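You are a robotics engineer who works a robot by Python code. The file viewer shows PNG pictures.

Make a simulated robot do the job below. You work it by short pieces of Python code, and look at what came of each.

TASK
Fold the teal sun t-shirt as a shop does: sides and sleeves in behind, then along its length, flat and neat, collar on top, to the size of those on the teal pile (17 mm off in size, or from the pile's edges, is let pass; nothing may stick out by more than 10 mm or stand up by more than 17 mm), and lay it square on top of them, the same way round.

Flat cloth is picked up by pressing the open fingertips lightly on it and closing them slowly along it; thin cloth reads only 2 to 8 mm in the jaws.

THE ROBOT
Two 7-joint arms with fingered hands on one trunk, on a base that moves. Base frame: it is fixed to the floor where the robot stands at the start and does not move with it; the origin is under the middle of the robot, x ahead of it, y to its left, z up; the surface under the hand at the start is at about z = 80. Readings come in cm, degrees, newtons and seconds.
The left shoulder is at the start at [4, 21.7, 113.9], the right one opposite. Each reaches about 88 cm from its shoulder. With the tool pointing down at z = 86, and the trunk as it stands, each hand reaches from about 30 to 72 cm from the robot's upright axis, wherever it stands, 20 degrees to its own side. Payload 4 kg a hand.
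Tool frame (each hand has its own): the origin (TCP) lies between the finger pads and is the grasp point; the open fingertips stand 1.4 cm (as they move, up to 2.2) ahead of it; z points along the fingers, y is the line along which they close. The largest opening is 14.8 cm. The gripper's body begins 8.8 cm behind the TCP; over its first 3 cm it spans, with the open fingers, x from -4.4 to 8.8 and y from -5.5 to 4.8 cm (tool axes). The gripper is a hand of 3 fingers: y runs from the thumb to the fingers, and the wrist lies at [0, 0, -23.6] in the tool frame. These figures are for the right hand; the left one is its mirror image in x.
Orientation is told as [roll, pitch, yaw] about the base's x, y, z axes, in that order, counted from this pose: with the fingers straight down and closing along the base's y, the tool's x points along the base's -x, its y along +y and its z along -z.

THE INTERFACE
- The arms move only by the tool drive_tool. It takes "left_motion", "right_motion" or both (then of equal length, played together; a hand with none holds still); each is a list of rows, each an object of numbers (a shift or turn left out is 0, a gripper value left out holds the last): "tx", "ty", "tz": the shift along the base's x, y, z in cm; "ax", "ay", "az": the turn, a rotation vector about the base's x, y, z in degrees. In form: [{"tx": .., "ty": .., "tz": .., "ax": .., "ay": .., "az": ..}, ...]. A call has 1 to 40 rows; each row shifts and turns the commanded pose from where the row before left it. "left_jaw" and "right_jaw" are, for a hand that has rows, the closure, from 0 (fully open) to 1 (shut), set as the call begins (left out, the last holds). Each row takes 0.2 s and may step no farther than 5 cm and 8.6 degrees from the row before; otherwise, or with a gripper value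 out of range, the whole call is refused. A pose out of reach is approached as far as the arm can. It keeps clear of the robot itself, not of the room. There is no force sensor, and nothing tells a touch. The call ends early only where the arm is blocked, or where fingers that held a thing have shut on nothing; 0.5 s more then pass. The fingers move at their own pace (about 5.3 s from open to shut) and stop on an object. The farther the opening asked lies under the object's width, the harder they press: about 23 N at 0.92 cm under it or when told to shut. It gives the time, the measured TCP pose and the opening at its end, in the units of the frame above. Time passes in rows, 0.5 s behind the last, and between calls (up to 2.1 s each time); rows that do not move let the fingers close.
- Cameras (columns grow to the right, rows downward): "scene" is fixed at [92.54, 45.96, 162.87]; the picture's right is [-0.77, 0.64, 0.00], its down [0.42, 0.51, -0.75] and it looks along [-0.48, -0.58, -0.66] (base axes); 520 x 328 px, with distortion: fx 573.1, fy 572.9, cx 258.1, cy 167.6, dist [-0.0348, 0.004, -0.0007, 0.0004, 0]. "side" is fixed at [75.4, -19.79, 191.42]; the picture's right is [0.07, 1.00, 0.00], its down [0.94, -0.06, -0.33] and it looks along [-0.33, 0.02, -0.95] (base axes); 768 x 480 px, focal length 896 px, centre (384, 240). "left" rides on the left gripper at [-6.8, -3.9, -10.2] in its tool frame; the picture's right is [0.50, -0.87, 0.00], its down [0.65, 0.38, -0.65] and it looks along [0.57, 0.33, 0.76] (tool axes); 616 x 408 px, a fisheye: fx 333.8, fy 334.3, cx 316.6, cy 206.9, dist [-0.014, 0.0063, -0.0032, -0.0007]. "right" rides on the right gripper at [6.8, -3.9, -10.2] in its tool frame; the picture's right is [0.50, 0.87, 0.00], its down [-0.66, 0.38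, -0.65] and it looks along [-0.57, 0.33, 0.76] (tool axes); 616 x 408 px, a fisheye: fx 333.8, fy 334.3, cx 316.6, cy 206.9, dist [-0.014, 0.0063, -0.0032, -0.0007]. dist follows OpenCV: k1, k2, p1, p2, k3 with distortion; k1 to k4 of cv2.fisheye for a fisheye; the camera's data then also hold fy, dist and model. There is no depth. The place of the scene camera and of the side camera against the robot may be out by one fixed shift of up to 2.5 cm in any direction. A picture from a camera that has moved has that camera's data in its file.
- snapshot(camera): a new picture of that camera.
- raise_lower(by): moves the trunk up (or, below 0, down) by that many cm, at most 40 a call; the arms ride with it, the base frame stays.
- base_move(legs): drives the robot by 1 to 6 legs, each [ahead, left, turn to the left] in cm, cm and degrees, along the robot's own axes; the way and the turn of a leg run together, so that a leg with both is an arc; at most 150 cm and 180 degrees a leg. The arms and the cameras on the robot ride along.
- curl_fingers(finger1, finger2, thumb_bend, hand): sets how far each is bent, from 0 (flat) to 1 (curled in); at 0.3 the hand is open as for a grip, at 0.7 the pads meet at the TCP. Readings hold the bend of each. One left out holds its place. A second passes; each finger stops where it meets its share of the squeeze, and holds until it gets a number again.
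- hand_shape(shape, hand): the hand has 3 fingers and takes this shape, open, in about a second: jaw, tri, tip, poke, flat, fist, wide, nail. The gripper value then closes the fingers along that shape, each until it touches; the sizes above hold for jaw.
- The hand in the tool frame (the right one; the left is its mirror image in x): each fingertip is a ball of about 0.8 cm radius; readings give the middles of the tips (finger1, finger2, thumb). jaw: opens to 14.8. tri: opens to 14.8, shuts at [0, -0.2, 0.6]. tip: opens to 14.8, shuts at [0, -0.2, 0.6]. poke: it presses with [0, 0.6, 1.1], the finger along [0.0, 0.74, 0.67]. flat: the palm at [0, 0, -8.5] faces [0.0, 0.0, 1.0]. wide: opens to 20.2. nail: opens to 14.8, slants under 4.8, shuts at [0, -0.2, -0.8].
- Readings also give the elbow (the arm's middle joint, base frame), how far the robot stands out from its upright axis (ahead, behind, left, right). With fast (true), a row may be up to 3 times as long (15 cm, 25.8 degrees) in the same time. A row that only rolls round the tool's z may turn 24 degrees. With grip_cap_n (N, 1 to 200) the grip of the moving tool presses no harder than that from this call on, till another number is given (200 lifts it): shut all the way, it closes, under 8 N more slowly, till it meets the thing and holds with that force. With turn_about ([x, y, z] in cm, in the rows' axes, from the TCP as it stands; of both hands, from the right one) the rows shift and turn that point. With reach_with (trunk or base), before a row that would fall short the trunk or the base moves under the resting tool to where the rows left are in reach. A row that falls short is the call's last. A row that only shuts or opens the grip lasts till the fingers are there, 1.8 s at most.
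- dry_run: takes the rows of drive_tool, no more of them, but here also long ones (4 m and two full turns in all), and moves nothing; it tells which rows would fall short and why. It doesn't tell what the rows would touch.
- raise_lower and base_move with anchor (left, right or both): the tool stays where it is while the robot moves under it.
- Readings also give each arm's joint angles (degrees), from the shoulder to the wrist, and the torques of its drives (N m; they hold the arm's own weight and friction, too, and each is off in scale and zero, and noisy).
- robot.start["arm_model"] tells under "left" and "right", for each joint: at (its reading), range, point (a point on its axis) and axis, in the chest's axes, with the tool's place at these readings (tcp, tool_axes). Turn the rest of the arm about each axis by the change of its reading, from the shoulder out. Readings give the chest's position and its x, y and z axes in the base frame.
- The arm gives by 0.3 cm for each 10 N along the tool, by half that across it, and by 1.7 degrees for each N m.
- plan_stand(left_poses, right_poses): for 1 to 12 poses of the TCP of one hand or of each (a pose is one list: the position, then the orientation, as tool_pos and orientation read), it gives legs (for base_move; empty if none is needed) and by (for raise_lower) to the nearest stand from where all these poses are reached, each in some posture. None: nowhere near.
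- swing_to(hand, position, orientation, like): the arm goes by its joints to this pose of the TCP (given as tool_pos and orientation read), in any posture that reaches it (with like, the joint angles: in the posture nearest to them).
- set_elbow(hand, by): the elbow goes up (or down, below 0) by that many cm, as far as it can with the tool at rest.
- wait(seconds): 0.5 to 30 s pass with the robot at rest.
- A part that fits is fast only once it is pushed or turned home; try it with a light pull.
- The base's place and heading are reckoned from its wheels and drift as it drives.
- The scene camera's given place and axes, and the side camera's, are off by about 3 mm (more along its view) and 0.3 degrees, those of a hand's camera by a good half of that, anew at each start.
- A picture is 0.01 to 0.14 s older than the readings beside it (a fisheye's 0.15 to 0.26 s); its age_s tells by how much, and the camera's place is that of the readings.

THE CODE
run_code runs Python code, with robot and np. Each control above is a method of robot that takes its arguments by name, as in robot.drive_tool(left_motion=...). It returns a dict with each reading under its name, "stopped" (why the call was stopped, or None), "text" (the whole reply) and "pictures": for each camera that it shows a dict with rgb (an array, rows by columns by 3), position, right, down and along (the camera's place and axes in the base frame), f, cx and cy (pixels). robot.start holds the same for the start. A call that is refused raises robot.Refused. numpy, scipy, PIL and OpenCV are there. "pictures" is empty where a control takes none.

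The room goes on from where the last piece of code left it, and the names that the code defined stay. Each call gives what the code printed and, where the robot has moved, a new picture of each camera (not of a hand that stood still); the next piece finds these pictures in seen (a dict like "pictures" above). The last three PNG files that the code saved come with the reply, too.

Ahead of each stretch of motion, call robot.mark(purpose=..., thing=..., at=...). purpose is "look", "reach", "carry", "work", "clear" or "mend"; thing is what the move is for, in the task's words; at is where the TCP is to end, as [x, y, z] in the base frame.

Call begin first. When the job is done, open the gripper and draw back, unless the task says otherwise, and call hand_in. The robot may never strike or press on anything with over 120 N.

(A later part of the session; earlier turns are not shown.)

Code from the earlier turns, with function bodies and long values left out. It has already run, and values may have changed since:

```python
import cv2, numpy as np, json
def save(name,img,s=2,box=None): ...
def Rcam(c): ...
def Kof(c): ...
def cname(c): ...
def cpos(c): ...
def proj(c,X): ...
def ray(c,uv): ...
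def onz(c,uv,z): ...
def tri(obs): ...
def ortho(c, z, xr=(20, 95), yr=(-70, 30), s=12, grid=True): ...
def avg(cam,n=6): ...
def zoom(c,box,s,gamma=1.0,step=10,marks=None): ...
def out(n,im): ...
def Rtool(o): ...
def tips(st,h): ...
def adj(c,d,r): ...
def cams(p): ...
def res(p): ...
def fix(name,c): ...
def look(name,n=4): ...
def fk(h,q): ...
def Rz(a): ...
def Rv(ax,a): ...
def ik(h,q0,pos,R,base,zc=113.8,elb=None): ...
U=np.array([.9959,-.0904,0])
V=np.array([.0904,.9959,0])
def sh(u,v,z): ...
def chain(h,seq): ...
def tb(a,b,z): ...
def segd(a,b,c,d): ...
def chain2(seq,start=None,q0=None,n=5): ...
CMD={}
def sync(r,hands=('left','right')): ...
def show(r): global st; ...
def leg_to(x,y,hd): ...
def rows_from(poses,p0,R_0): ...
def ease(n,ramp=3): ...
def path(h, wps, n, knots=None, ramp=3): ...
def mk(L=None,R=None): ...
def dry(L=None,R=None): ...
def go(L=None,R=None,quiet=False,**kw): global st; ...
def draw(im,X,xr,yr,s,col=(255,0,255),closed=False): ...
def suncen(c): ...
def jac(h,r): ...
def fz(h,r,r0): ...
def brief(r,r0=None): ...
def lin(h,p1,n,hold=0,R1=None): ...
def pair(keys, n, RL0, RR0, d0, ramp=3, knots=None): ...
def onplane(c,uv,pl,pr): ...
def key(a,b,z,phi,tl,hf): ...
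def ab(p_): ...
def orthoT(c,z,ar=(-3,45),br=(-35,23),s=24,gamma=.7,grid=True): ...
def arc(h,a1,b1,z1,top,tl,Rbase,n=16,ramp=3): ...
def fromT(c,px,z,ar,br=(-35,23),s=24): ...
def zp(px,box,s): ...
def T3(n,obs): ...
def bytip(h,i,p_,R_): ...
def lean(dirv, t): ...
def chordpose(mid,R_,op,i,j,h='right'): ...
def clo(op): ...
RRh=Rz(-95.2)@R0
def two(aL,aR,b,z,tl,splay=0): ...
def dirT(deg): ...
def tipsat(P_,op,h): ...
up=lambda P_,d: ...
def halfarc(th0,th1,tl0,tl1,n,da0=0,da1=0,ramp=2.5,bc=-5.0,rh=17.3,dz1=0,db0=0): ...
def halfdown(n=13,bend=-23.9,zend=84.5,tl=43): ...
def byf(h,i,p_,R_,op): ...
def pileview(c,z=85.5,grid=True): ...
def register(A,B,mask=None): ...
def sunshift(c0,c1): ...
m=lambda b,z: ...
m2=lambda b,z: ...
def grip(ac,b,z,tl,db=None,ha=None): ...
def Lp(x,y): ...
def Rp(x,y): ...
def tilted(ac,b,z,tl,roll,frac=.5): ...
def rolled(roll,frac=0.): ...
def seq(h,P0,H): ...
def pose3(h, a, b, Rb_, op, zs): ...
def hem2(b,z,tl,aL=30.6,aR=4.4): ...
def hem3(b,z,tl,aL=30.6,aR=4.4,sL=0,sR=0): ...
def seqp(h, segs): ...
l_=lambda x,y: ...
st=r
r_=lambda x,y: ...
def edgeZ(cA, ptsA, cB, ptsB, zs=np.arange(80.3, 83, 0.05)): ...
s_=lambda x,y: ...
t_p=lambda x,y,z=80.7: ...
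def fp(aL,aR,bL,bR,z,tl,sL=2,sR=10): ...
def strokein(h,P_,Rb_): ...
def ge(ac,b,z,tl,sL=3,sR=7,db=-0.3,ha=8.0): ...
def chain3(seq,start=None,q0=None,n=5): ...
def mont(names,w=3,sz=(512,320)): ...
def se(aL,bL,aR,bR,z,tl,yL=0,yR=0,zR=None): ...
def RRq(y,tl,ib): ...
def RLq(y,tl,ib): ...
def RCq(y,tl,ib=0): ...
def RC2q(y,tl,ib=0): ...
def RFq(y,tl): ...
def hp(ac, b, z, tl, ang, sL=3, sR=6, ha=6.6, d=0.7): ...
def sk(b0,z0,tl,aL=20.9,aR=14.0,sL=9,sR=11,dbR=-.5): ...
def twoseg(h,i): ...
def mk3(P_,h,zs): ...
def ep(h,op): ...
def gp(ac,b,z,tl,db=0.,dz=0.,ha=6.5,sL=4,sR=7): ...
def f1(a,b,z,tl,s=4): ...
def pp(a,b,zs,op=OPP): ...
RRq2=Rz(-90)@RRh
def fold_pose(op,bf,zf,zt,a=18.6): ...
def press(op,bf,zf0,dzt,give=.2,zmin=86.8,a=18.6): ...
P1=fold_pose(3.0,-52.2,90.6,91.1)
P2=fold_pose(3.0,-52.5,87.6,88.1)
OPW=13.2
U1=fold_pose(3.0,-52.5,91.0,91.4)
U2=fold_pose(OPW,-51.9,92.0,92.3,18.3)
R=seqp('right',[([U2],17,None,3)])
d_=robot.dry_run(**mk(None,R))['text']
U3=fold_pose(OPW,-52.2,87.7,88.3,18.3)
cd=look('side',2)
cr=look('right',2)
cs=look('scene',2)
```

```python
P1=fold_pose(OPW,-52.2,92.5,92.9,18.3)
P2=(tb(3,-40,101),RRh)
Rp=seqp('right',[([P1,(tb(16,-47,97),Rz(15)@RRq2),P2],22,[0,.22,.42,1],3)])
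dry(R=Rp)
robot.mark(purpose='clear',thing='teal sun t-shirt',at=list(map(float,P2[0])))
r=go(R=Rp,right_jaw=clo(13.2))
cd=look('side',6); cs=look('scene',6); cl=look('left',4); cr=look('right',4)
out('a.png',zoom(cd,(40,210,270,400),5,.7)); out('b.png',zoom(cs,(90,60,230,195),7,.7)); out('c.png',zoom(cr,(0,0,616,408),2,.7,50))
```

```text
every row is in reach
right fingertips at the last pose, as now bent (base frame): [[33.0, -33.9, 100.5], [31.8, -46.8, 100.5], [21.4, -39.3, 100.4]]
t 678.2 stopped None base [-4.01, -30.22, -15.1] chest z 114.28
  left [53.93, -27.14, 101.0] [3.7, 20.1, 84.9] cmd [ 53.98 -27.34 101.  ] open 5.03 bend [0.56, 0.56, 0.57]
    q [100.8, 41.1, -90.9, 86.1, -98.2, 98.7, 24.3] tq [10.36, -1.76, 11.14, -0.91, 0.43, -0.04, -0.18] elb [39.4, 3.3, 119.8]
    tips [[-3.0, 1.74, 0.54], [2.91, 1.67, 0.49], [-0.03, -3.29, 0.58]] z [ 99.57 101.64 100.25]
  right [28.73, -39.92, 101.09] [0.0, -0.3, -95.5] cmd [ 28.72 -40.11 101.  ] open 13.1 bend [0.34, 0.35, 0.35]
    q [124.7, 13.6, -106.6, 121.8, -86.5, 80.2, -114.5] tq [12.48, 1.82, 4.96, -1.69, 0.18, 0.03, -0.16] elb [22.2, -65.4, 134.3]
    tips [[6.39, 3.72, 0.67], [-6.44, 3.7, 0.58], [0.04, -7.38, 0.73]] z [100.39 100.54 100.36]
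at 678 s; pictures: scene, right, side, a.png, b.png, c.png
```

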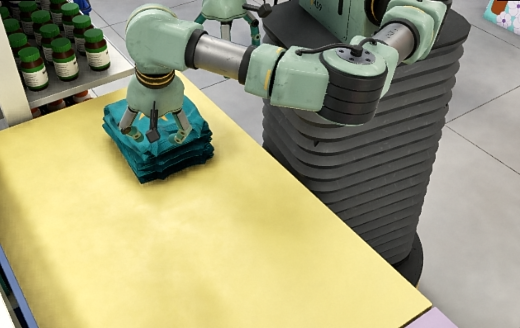

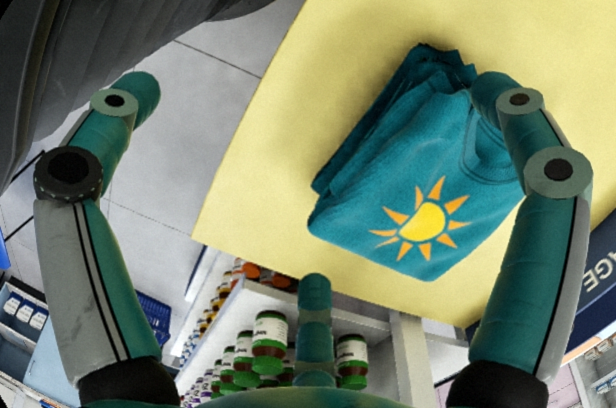

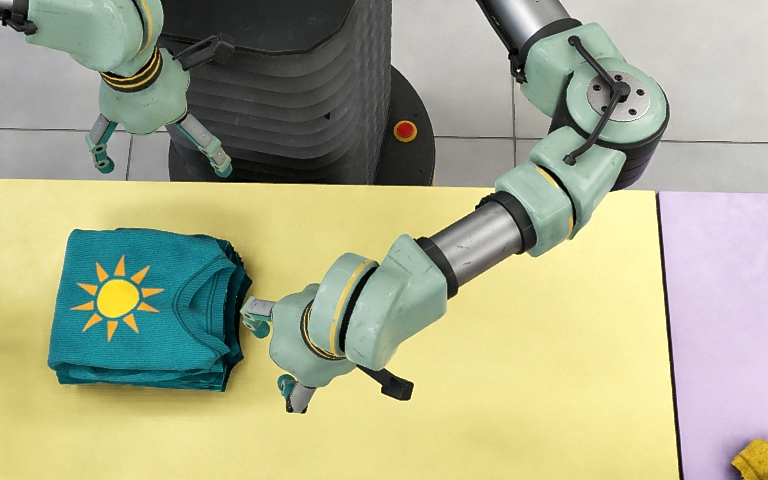

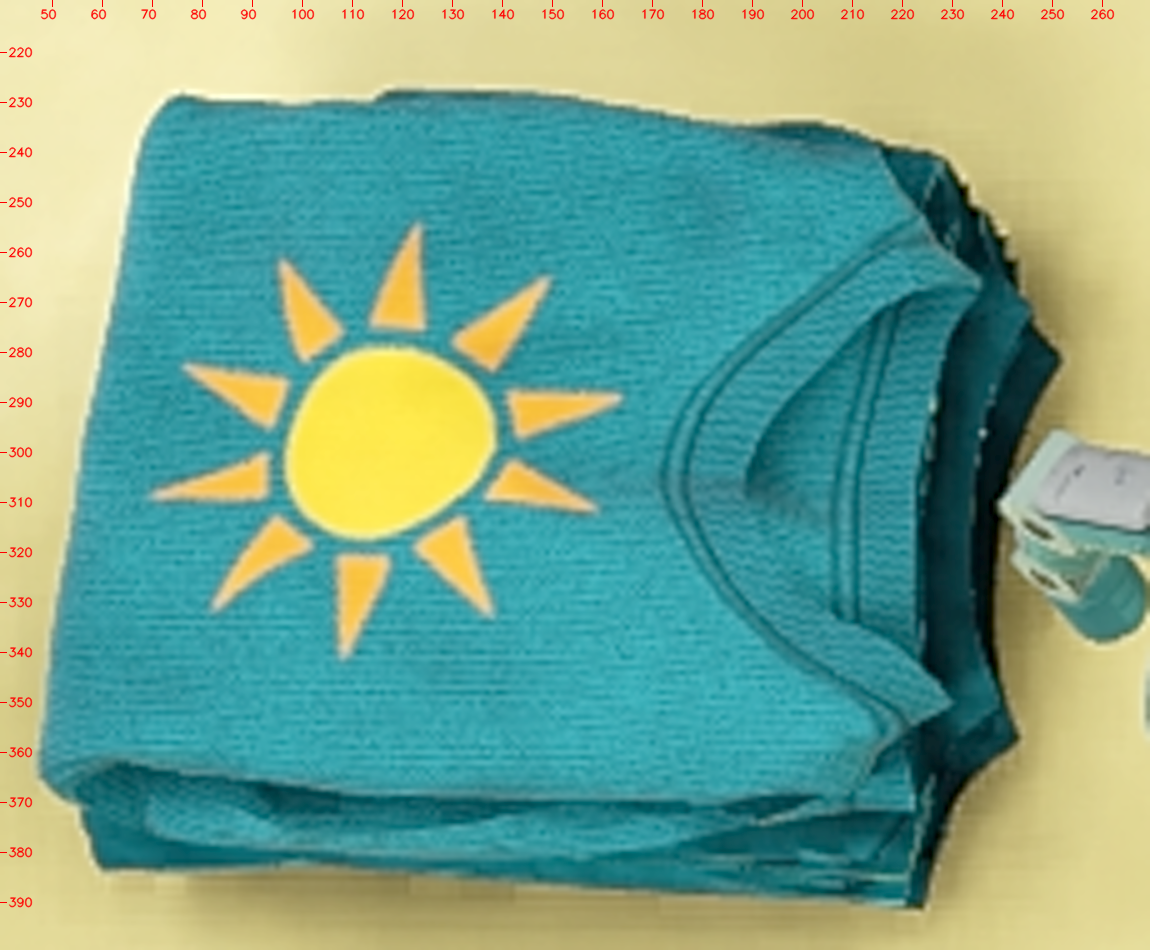

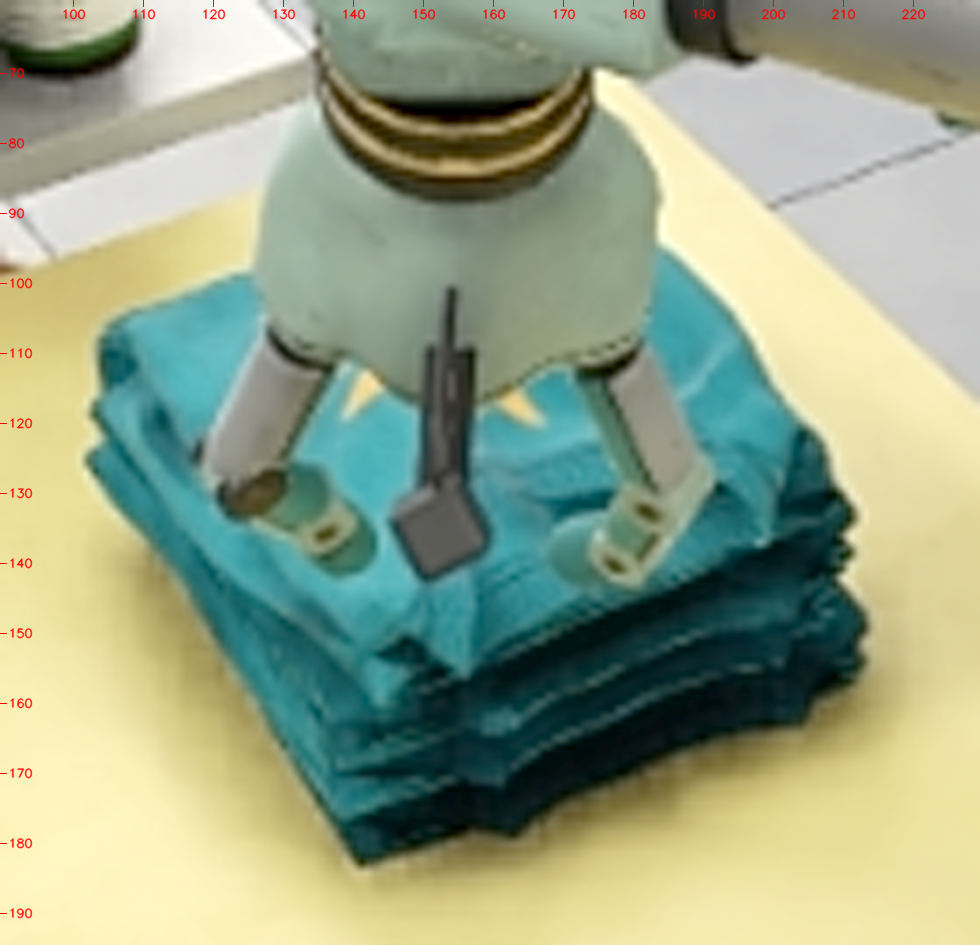

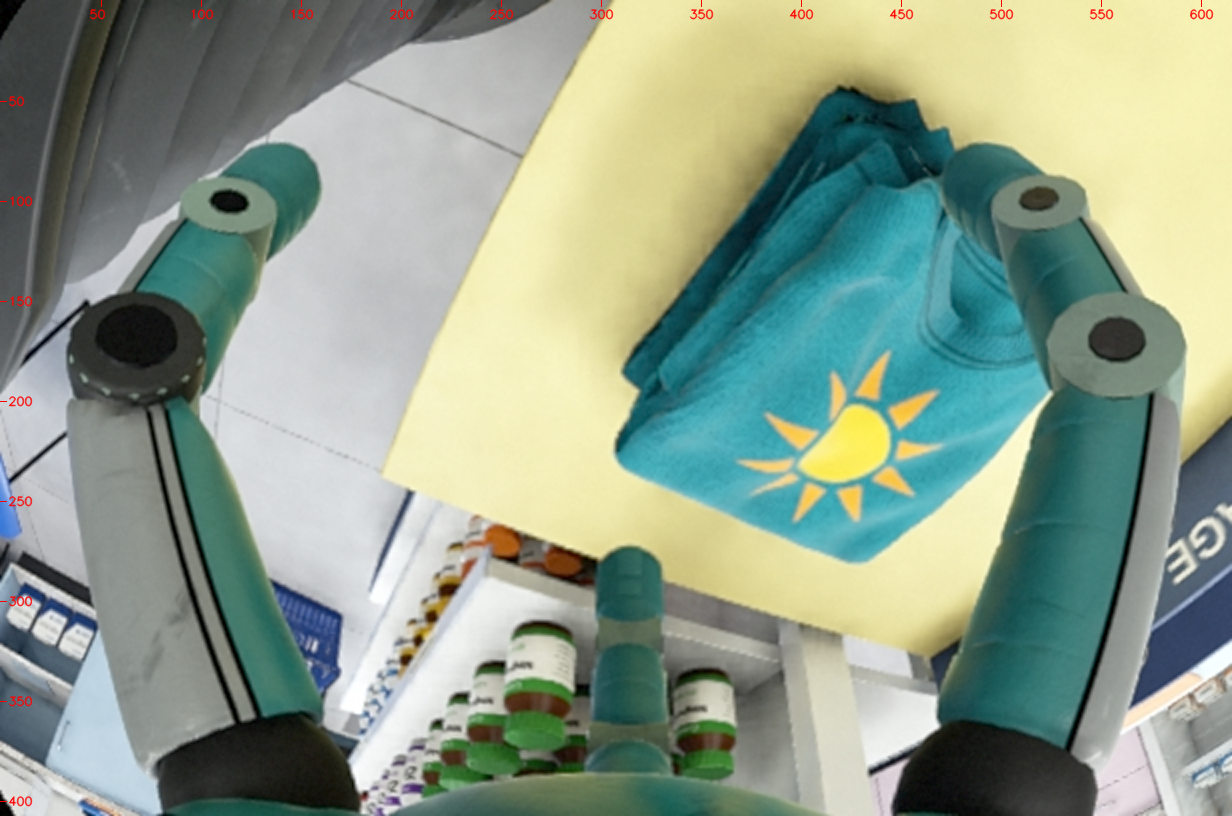

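```python
out('a.png',zoom(cr,(295,30,535,295),4,.7)); out('b.png',zoom(cl,(0,0,616,408),2,.7,50))
print(ab(cpos(cr)),ab(cpos(cl)),ab(cpos(cd)),ab(cpos(cs)))
```

```text
[ -0.7  -32.97 111.11] [ 31.48 -15.16 108.21] [ 45.92 -14.81 191.71] [ 57.29  51.59 162.64]
at 678 s; pictures: a.png, b.png
```

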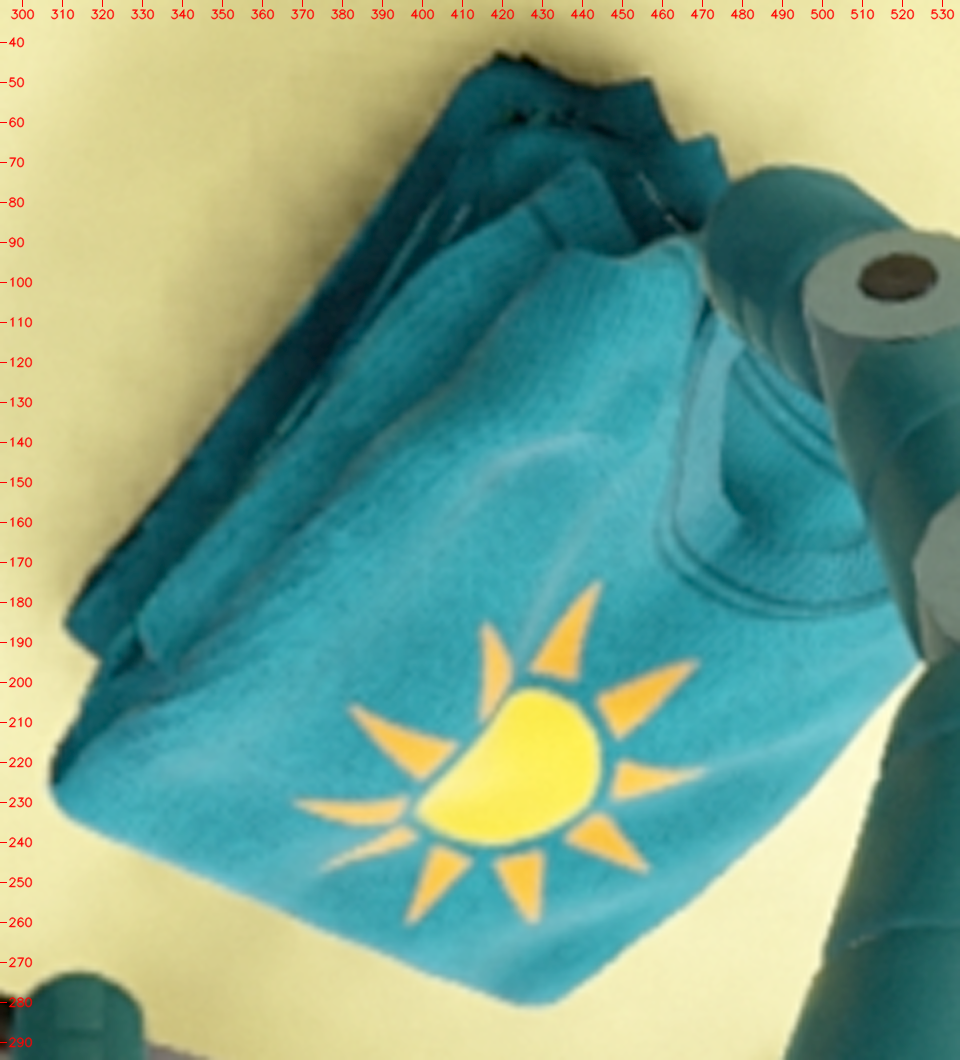

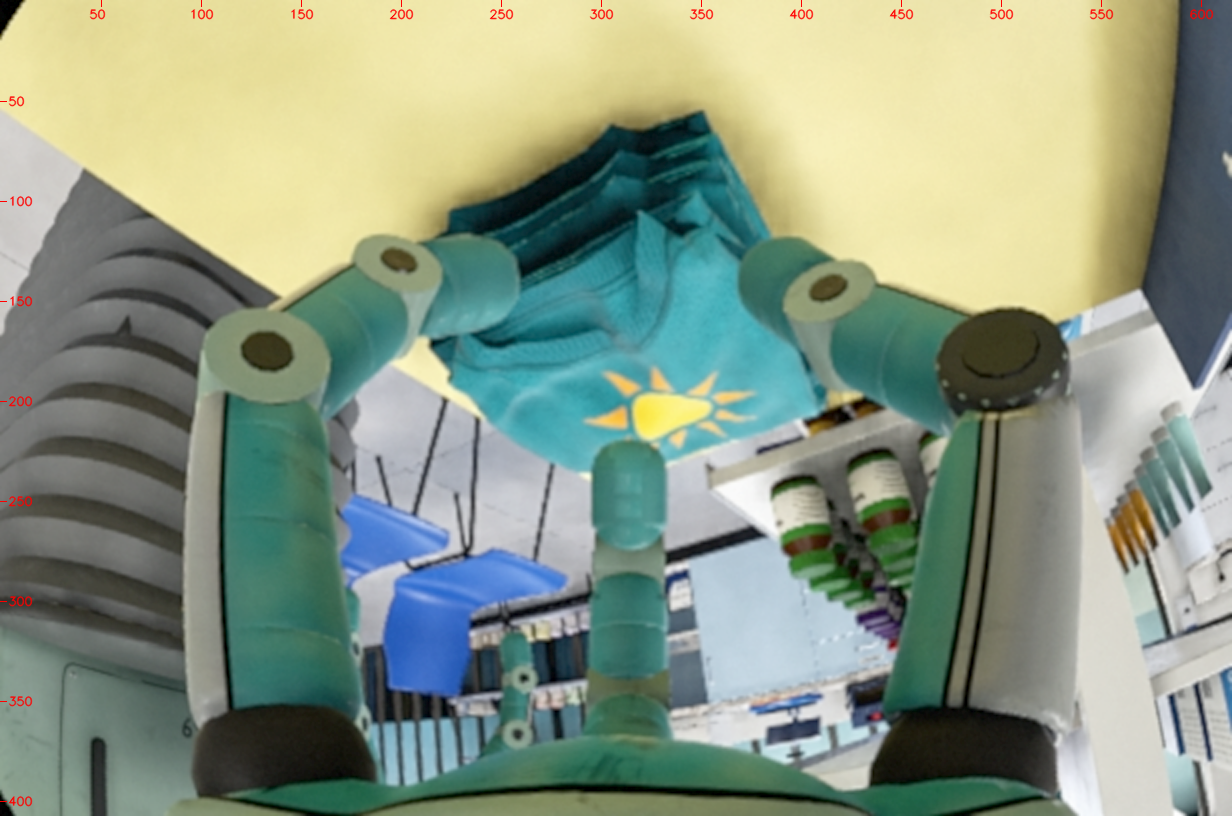

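```python
S=[(123.5,254),(149.7,265),(164,289.3),(159.3,311.7),(138.3,333),(108,341.5),(81.7,332),(70,308.5),(76.3,282.7),(95.7,261.3)]
Rr=[(382,206),(415.7,185),(444.5,175),(469,194.7),(471,222),(456.7,248),(429,260.5),(396.5,260.5),(374.5,247),(368,230)]
for i,(s_,r_) in enumerate(zip(S,Rr)): T3('tip%d'%(i+1),[(cd,s_),(cr,r_)])
T3('near shoulder',[(cd,(215.5,239)),(cr,(435.5,91.5))])
T3('collar seam low',[(cd,(171.5,303)),(cr,(476,178.5))])
out('a.png',zoom(cl,(200,45,430,245),5,.7))
out('b.png',orthoT(cd,88.5,(5,32),(-59,-28),36))
out('c.png',orthoT(cr,88.5,(5,32),(-59,-28),36))
```

```text
tip1 [ 13.38 -46.42  89.68] [0.04, 0.04]
tip2 [ 14.63 -43.19  89.49] [0.04, 0.04]
tip3 [ 17.21 -41.55  88.12] [0.02, 0.02]
tip4 [ 20.21 -41.58  89.02] [0.05, 0.05]
tip5 [ 22.86 -43.76  89.24] [0.0, 0.0]
tip6 [ 24.02 -47.05  89.55] [0.02, 0.02]
tip7 [ 22.92 -50.28  89.28] [0.08, 0.08]
tip8 [ 20.01 -52.23  88.88] [0.02, 0.02]
tip9 [ 16.79 -51.94  88.61] [0.08, 0.08]
tip10 [ 14.27 -49.72  89.31] [0.08, 0.08]
near shoulder [ 10.93 -35.85  88.77] [0.06, 0.06]
collar seam low [ 19.21 -39.99  89.29] [0.22, 0.22]
at 678 s; pictures: a.png, b.png, c.png
```

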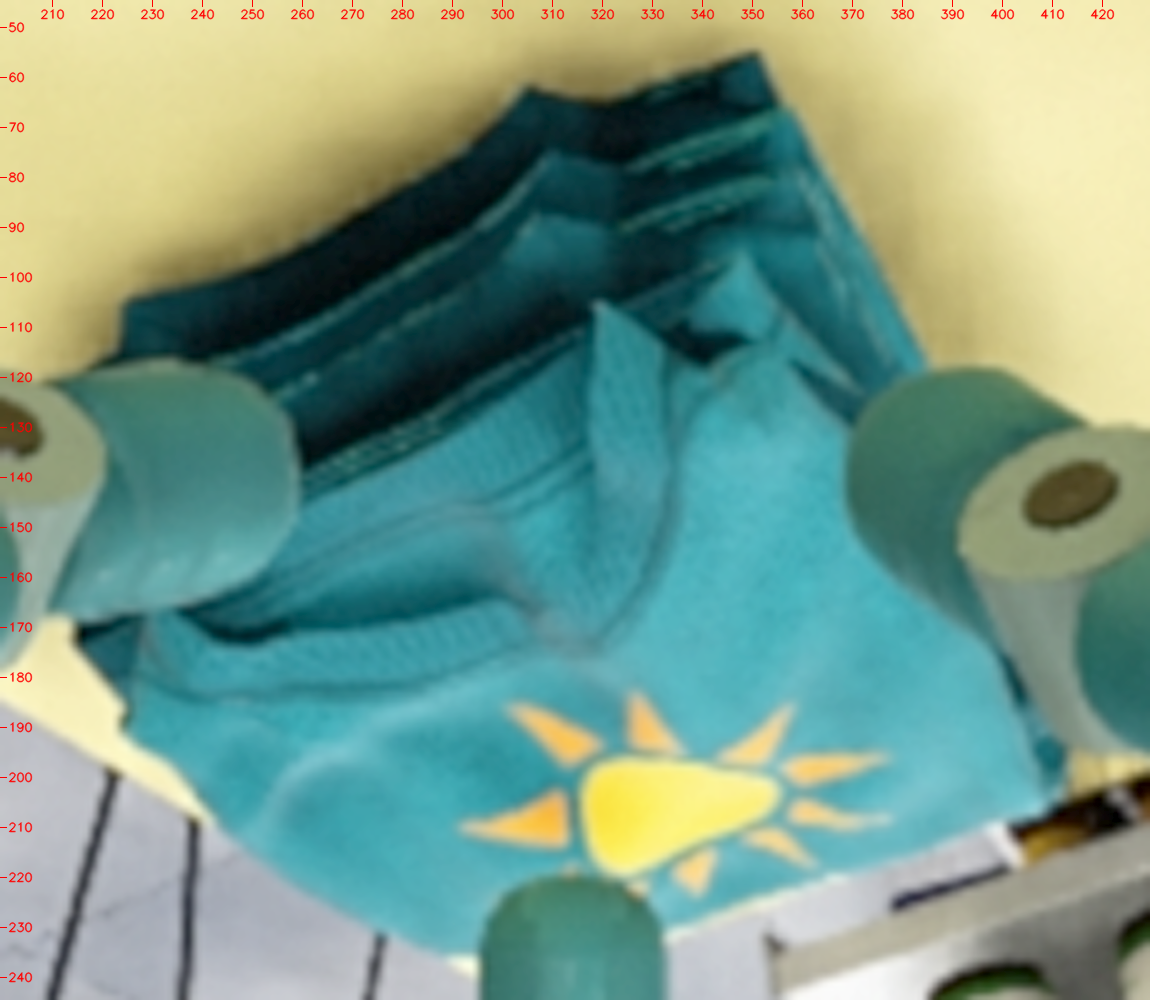

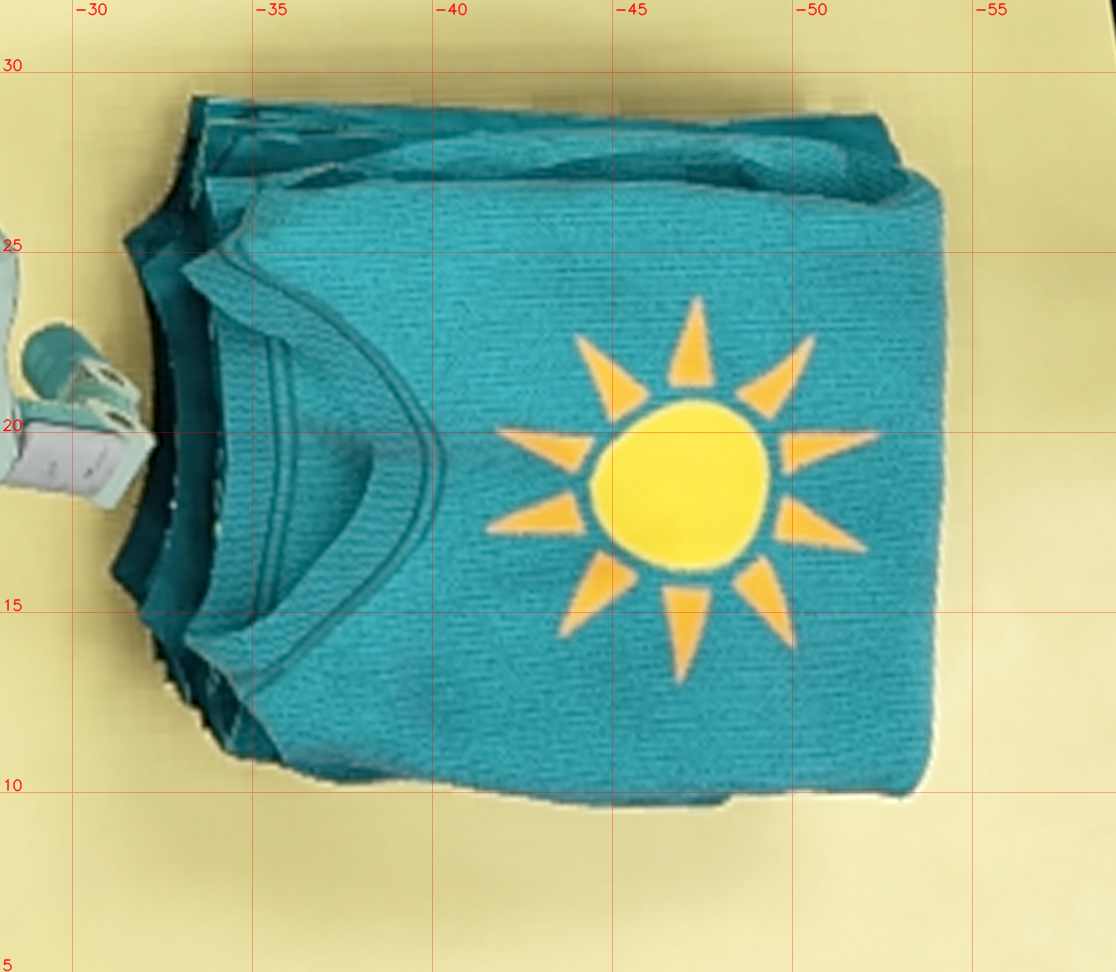

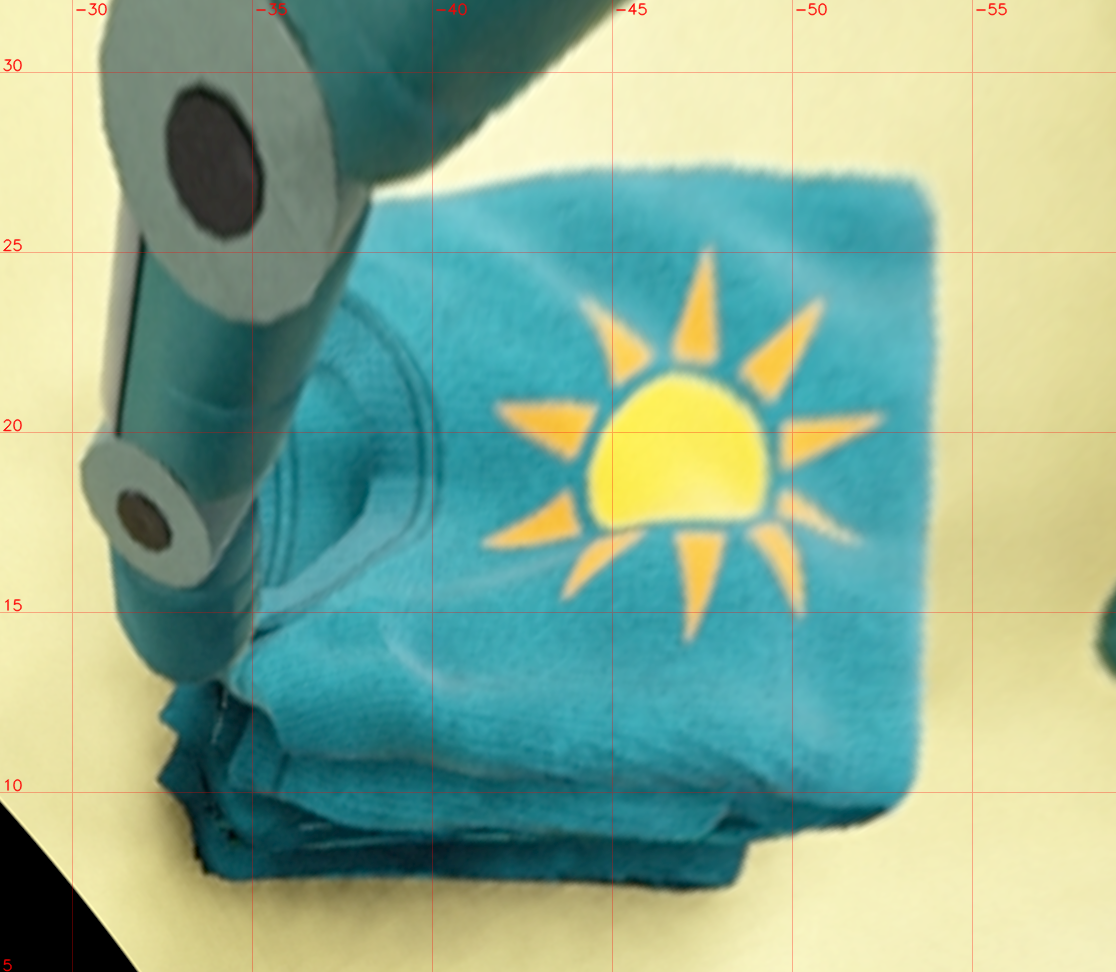

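```python
def onb(c,uv,b):
    d=ray(c,uv); p=cpos(c); t=(b-ab(p)[1])/(d@V); return ab(p+d*t)
def ona(c,uv,a):
    d=ray(c,uv); p=cpos(c); t=(a-ab(p)[0])/(d@U); return ab(p+d*t)
for uv in [(305.5,62),(309,75),(306.5,87),(319,105)]: print(uv,onb(cl,uv,-32.5),ona(cl,uv,24.0))
T3('far neck tip',[(cd,(229.7,350.3)),(cl,(319,104.5))])
T3('far hem corner',[(cd,(222,371.5)),(cl,(347.5,95.5))])
T3('far shoulder',[(cd,(211,367)),(cl,(354,114))])
T3('pile far tip lowest',[(cd,(243,357)),(cl,(305.5,62))])
T3('pile far corner lowest',[(cd,(224,391)),(cl,(350.5,55))])
T3('near strip corner',[(cd,(117,228)),(cr,(329.5,185))])
T3('near hem corner',[(cd,(226,243)),(cr,(440.5,69.5))])
out('a.png',zoom(cs,(95,95,165,190),11,.7,5))
out('b.png',zoom(cd,(40,345,240,400),6,.6))
out('c.png',zoom(cl,(330,45,425,215),6,.7))
```

```text
(305.5, 62) [ 24.11 -32.5   81.87] [ 24.   -32.77  81.46]
(309, 75) [ 24.24 -32.5   84.06] [ 24.   -33.06  83.27]
(306.5, 87) [ 23.81 -32.5   85.5 ] [ 24.   -32.07  86.06]
(319, 105) [ 24.64 -32.5   88.41] [ 24.   -34.13  86.55]
far neck tip [ 24.34 -33.25  87.49] [0.02, 0.02]
far hem corner [ 26.77 -34.02  87.16] [0.02, 0.02]
far shoulder [ 26.56 -35.1   88.43] [0.03, 0.03]
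pile far tip lowest [ 24.02 -32.55  81.78] [0.07, 0.07]
pile far corner lowest [ 28.05 -34.7   81.09] [0.05, 0.05]
near strip corner [  9.28 -48.32  87.28] [0.08, 0.08]
near hem corner [ 10.9  -34.59  87.31] [0.17, 0.17]
at 678 s; pictures: a.png, b.png, c.png
```

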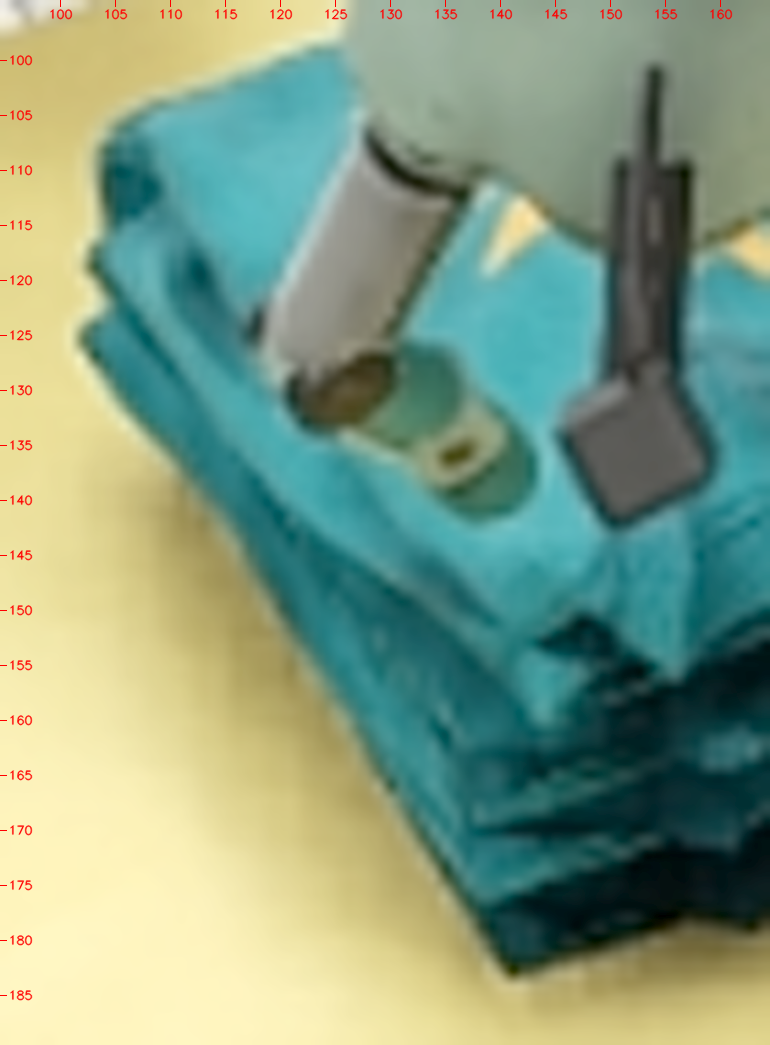

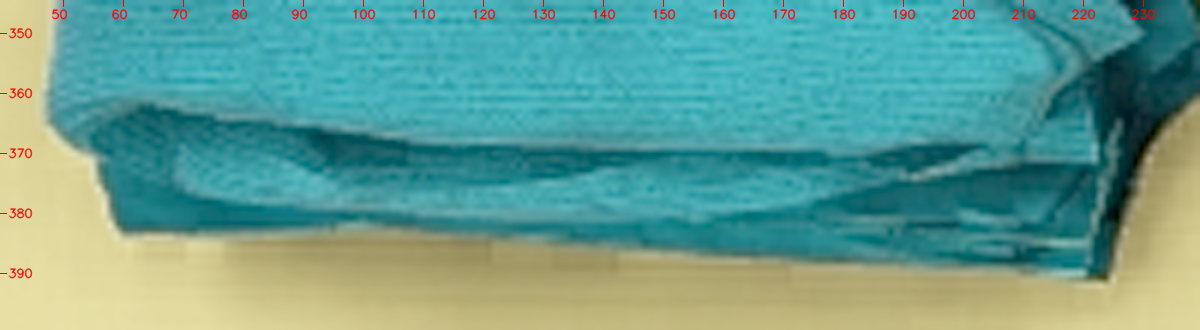

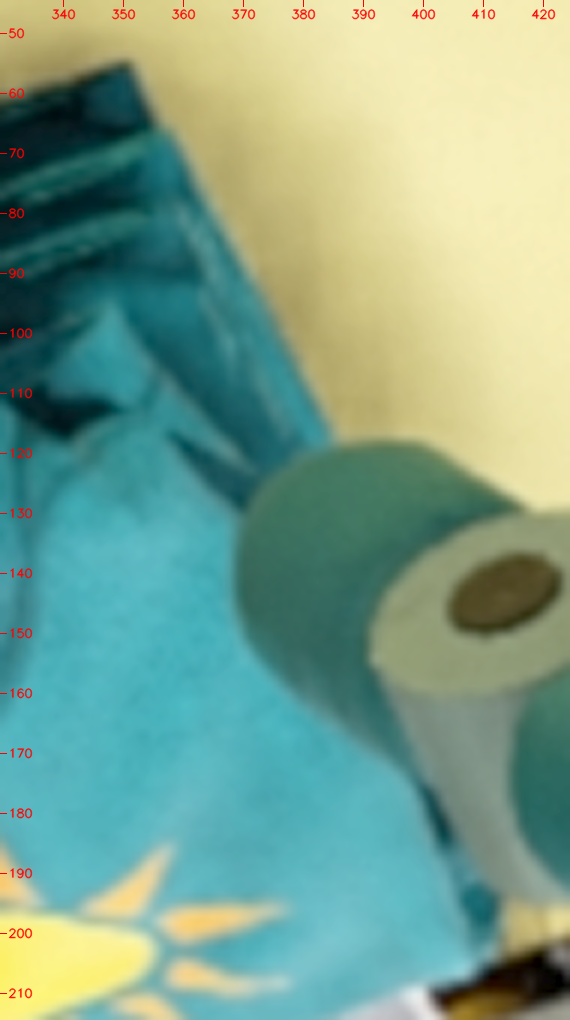

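```python
c0=fix('side',robot.start['pictures']['side'])
out('a.png',orthoT(c0,85.7,(5,32),(-59,-28),36,.55))
out('b.png',orthoT(c0,80.3,(-3,45),(-35,23),20,.7))
s0=fix('scene',robot.start['pictures']['scene'])
out('c.png',zoom(s0,(90,90,230,195),8,.55))
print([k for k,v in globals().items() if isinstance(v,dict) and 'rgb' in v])
```

```text
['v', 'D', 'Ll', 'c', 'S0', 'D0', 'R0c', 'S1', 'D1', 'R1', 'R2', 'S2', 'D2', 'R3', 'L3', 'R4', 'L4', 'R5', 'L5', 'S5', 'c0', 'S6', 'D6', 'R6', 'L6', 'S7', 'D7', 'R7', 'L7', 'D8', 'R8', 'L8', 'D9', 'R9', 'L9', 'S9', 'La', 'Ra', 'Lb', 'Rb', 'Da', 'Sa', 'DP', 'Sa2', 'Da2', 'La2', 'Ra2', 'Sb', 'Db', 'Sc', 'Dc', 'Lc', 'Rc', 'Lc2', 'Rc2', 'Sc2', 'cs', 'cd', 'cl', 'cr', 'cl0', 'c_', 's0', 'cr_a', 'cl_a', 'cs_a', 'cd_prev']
at 678 s; pictures: a.png, b.png, c.png
```

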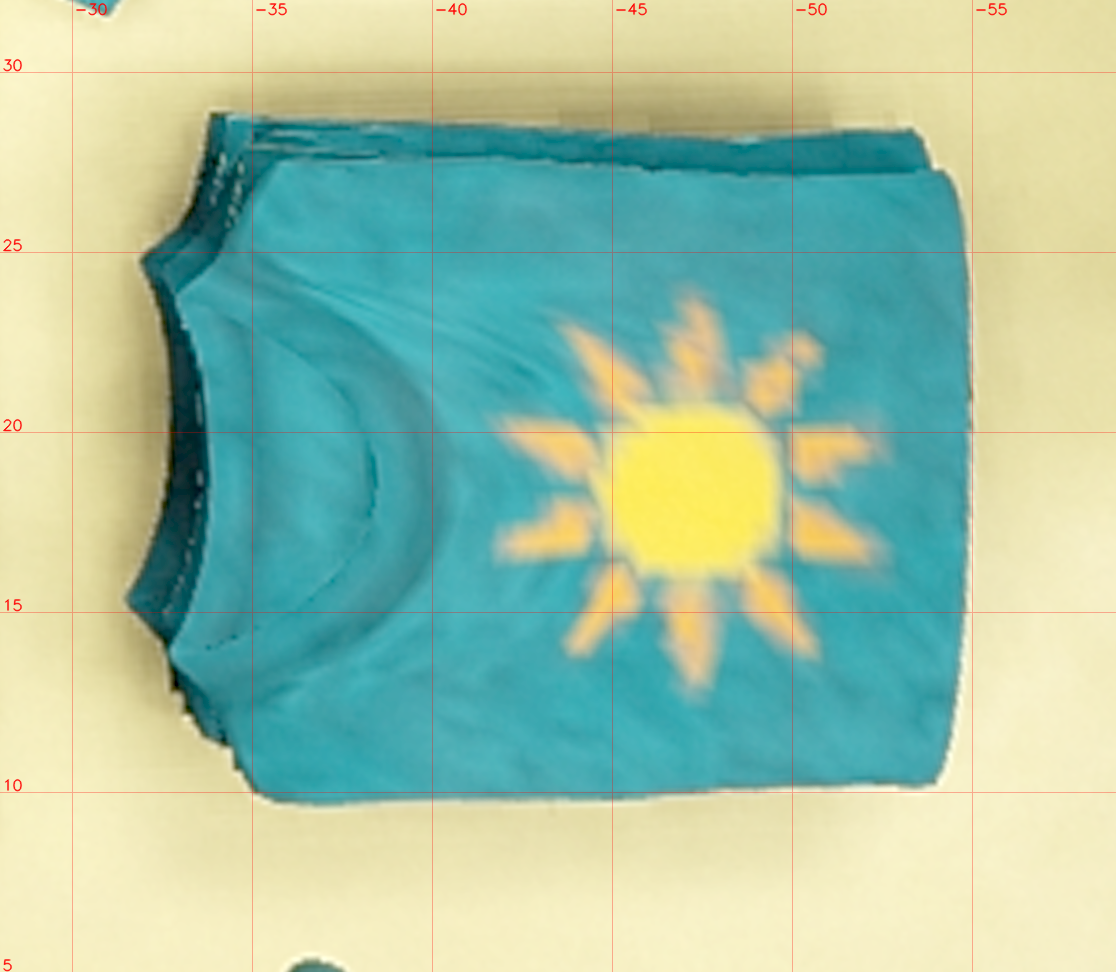

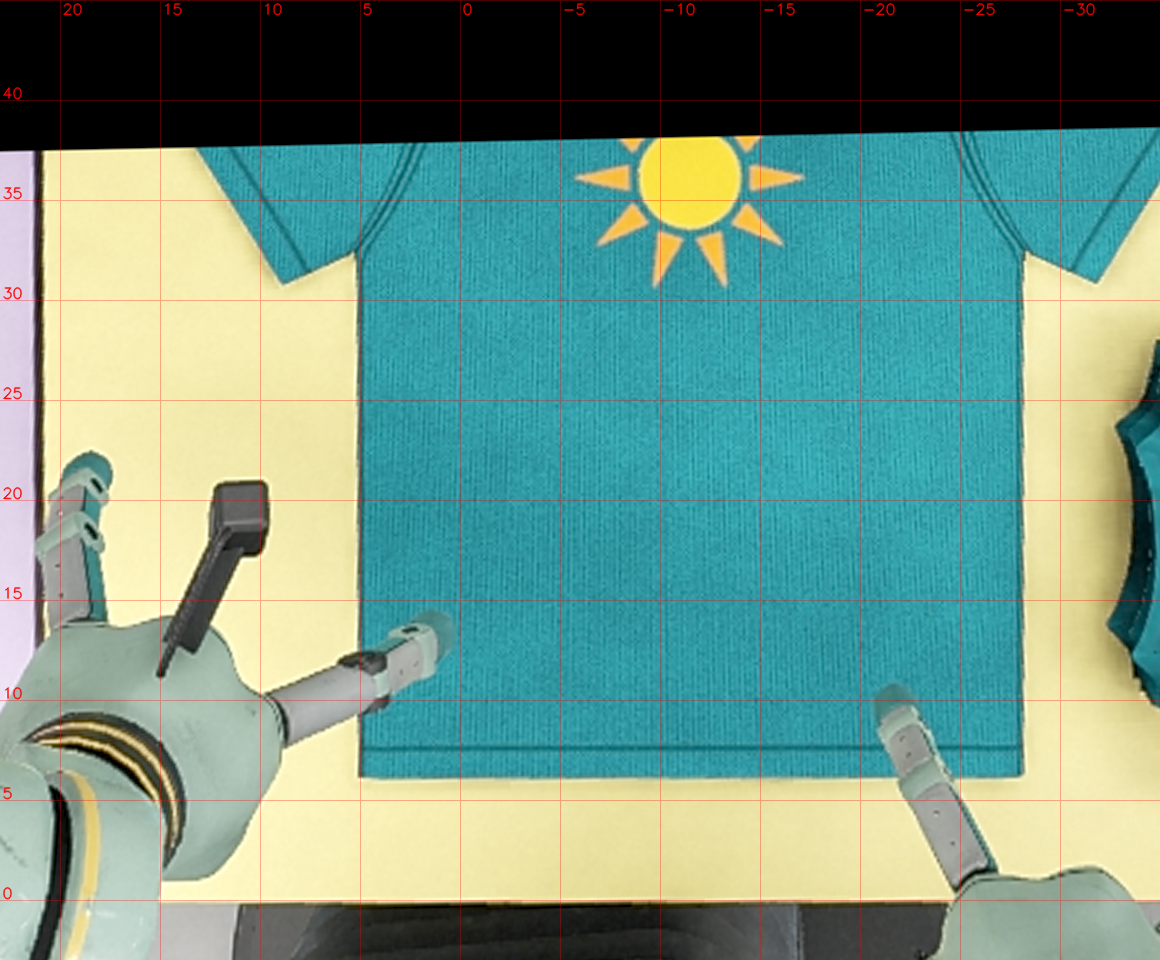

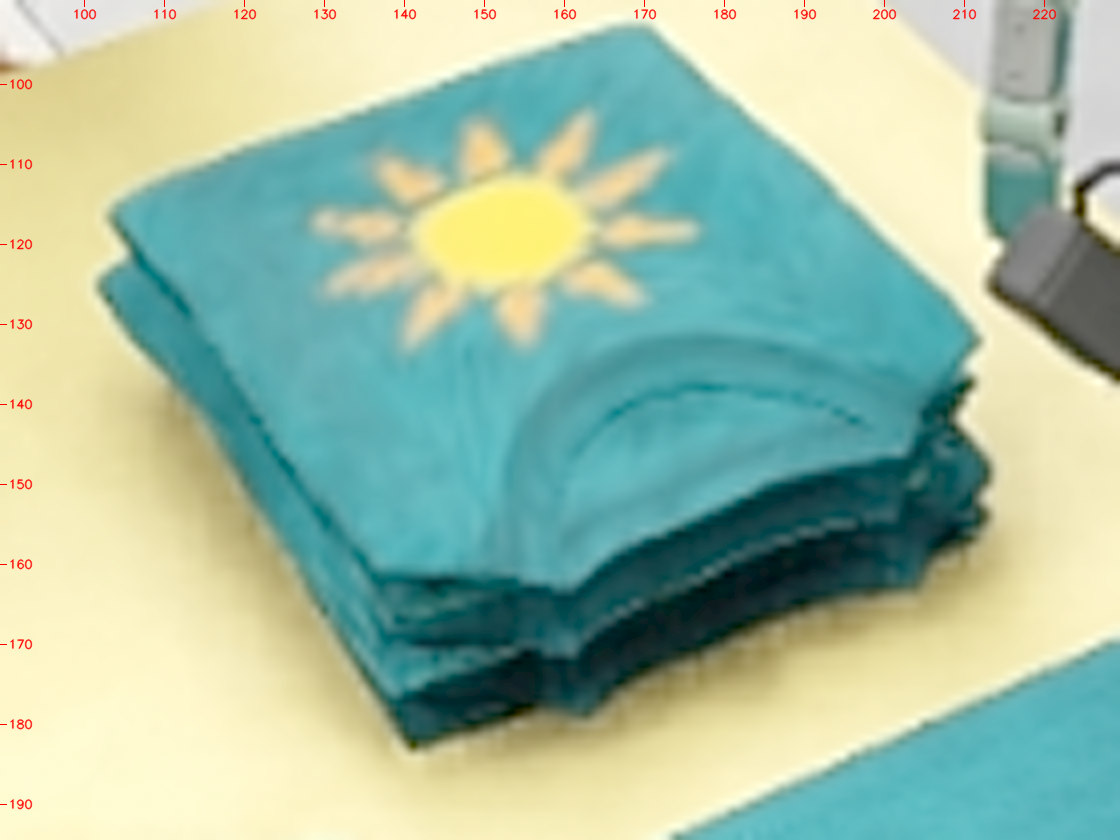

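```python
ks=list(globals().keys())
print(ks[-90:])
for k in ks[-130:]:
    v_=globals()[k]
    if isinstance(v_,tuple) and len(v_)==2 and isinstance(v_[0],np.ndarray) and v_[0].shape==(3,) and isinstance(v_[1],np.ndarray) and v_[1].shape==(3,3):
        print(k,ab(v_[0]))
print(OPW)
```

```text
['RelR', 'm1', 'c_', 'OPS', 'sk', 's0', 's1', 's2', 's3', 's4', 's5', 's6', 's', 'twoseg', 'dL', 'dR', 'u1', 'u2', 'u3', 'hv', 'm_', 'hl', 'hr', 'mk3', 'ml', 'mr', 'cenL', 'cenR', 'ep', 'ops', 'k1', 'gp', 'k2', 'k3', 't1', 't2', 'cdp', 't3', 't4', 't5', 't6', 't7', 't8', 'o1', 'o2', 'o_', 'op_', 'cr_a', 'cl_a', 'cs_a', 'q1', 'q2', 'rays', 'k_', 'v_', 'sd', 'rr', 'f1', 'g1', 'g2', 'g3', 'g4', 'g_', 'g5', 'g6', 'g7', 'll', 'ob', 'OPP', 'pp', 'p2', 'cd_prev', 'p3', 'p4', 'RRq2', 'OPG', 'l1', 'hf', 'RRq3', 'uv_s', 'uv_r', 'fold_pose', 'press', 'zf', 'OPW', 'U1', 'U2', 'U3', 'onb', 'ona']
HL_ [25.3 14.6 88. ]
HR_ [11.2 14.  88. ]
HR1 [10.5  7.  89.5]
RelL [ 23.9 -16.5  87.5]
RelR [ 10.3 -17.5  87.5]
dL [22.23 -9.93 82.75]
dR [ 12.56 -10.43  82.71]
hl [ 24.27 -20.94  86.31]
hr [ 11.18 -21.29  86.31]
ml [ 24.27 -20.88  83.02]
mr [ 11.28 -21.13  83.04]
q1 [ 27. -33.  99.]
q2 [ 27. -25. 101.]
g1 [ 11.91 -39.5   93.37]
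g2 [ 11.71 -39.18  91.33]
g3 [ 11.61 -36.28  91.13]
g4 [ 11.41 -34.08  90.73]
g_ [ 11.41 -34.08  90.73]
g5 [ 11.51 -36.18  90.73]
g6 [ 11.31 -36.59  94.25]
g7 [  9.5 -44.   98. ]
p2 [ 18.4  -46.49  89.03]
p3 [ 18.4  -46.49  88.43]
p4 [ 18.55 -47.79  88.43]
l1 [ 18.55 -47.79  92.73]
hf [ 18.8  -53.72  93.22]
U1 [ 18.6  -51.42  91.73]
U2 [ 18.3  -48.22  92.7 ]
U3 [ 18.3  -48.53  88.5 ]
13.2
at 678 s; pictures: none, as the robot has not moved
```

```python
out('a.png',orthoT(cl,88.5,(5,32),(-59,-28),36))
# heights along the print: match colour masks of side and right cameras in a plane sweep
def ymask(c):
    im=c['rgb'].astype(np.float32); return np.clip((im[...,0]-im[...,2]+60)/160,0,1)
def orthoF(c,img,z,ar,br,s):
    as_=ar[1]-(np.arange(int((ar[1]-ar[0])*s))+.5)/s; bs=br[1]-(np.arange(int((br[1]-br[0])*s))+.5)/s
    A,B=np.meshgrid(as_,bs,indexing='ij'); X=tb(0,0,z)+A[...,None]*U+B[...,None]*V
    uv=proj(c,X).astype(np.float32); return cv2.remap(img,uv[...,0],uv[...,1],cv2.INTER_LINEAR),A,B
def sweep(cams,zs=np.arange(87,91,.1)):
    ms=[ymask(c) for c in cams]; C=[];G=[]
    for z in zs:
        o=[orthoF(c,m,z,(12,25.5),(-53,-40.5),10) for c,m in zip(cams,ms)]
        I=np.array([x[0] for x in o]); C.append(cv2.GaussianBlur(I.var(0),(0,0),5))
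    C=np.array(C); return zs[C.argmin(0)],C.max(0)-C.min(0),o[0][1],o[0][2]
Z,Q,A,B=sweep([cd,cr])
np.set_printoptions(linewidth=200)
print('b   ',np.round(B[0,5::10],1))
for i in range(5,Z.shape[0],8): print('%.1f'%A[i,0],' '.join(('%5.1f'%Z[i,j] if Q[i,j]>.02 else '    .') for j in range(5,Z.shape[1],10)))
```

```text
b    [-41. -42. -43. -44. -45. -46. -47. -48. -49. -50. -51. -52.]
24.9  87.0  87.0  89.4  89.4  89.5  89.5  89.5  89.5  89.5  89.4  89.2  89.2
24.1  87.5  87.5  87.2  89.3  89.3  89.5  89.4  89.4  89.4  89.4  89.3  89.2
23.4     .     .     .     .  89.3  89.5  89.4  89.3  89.4  89.4  89.3  89.3
22.6     .     .  89.3  89.3  89.3  89.3  89.2  89.2  89.4  89.4  89.3  89.3
21.8     .     .  89.3  89.4  89.3  89.2  89.0  89.1  89.4  89.5  89.4  88.9
20.9     .  89.1  89.2  89.3  89.3  89.2  89.0  88.9  88.9  89.0  88.9  88.9
20.1     .  87.0  89.2  89.2  89.3  89.3  89.0  88.8  88.8  88.8  88.8  88.9
19.4  87.0  88.8  88.8  89.2  89.3  89.3  88.9  88.7  88.6  88.7  88.8  88.8
18.6  88.1  88.2  88.5  88.6  89.4  89.5  89.3  88.8  88.6  88.6  88.6  88.8
17.8  88.1  88.2  88.3  88.4  88.5  89.7  89.7  89.4  88.9  88.7  88.6  88.6
16.9     .  88.1  88.2  88.5  89.6  89.7  89.8  89.6  90.3  90.9  90.7  89.5
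16.1  88.1  88.1  88.2  87.0  89.8  89.8  89.8  89.7  89.5  90.9  90.2  89.3
15.3  88.1  88.1  87.0  89.8  89.8  89.8  89.8  89.7  89.6  90.9  89.4  89.1
14.6  87.0  87.0  87.0  89.7  89.8  89.7  89.8  89.6  89.5  90.9  89.4  89.0
13.8     .     .  89.6     .  89.6  89.6  89.8  89.6     .  90.8  89.4  88.9
12.9     .     .     .     .     .  89.6  89.7  89.7     .     .  89.2  88.9
12.2     .     .     .     .     .     .     .     .     .     .  89.0  88.9
at 678 s; pictures: a.png
```

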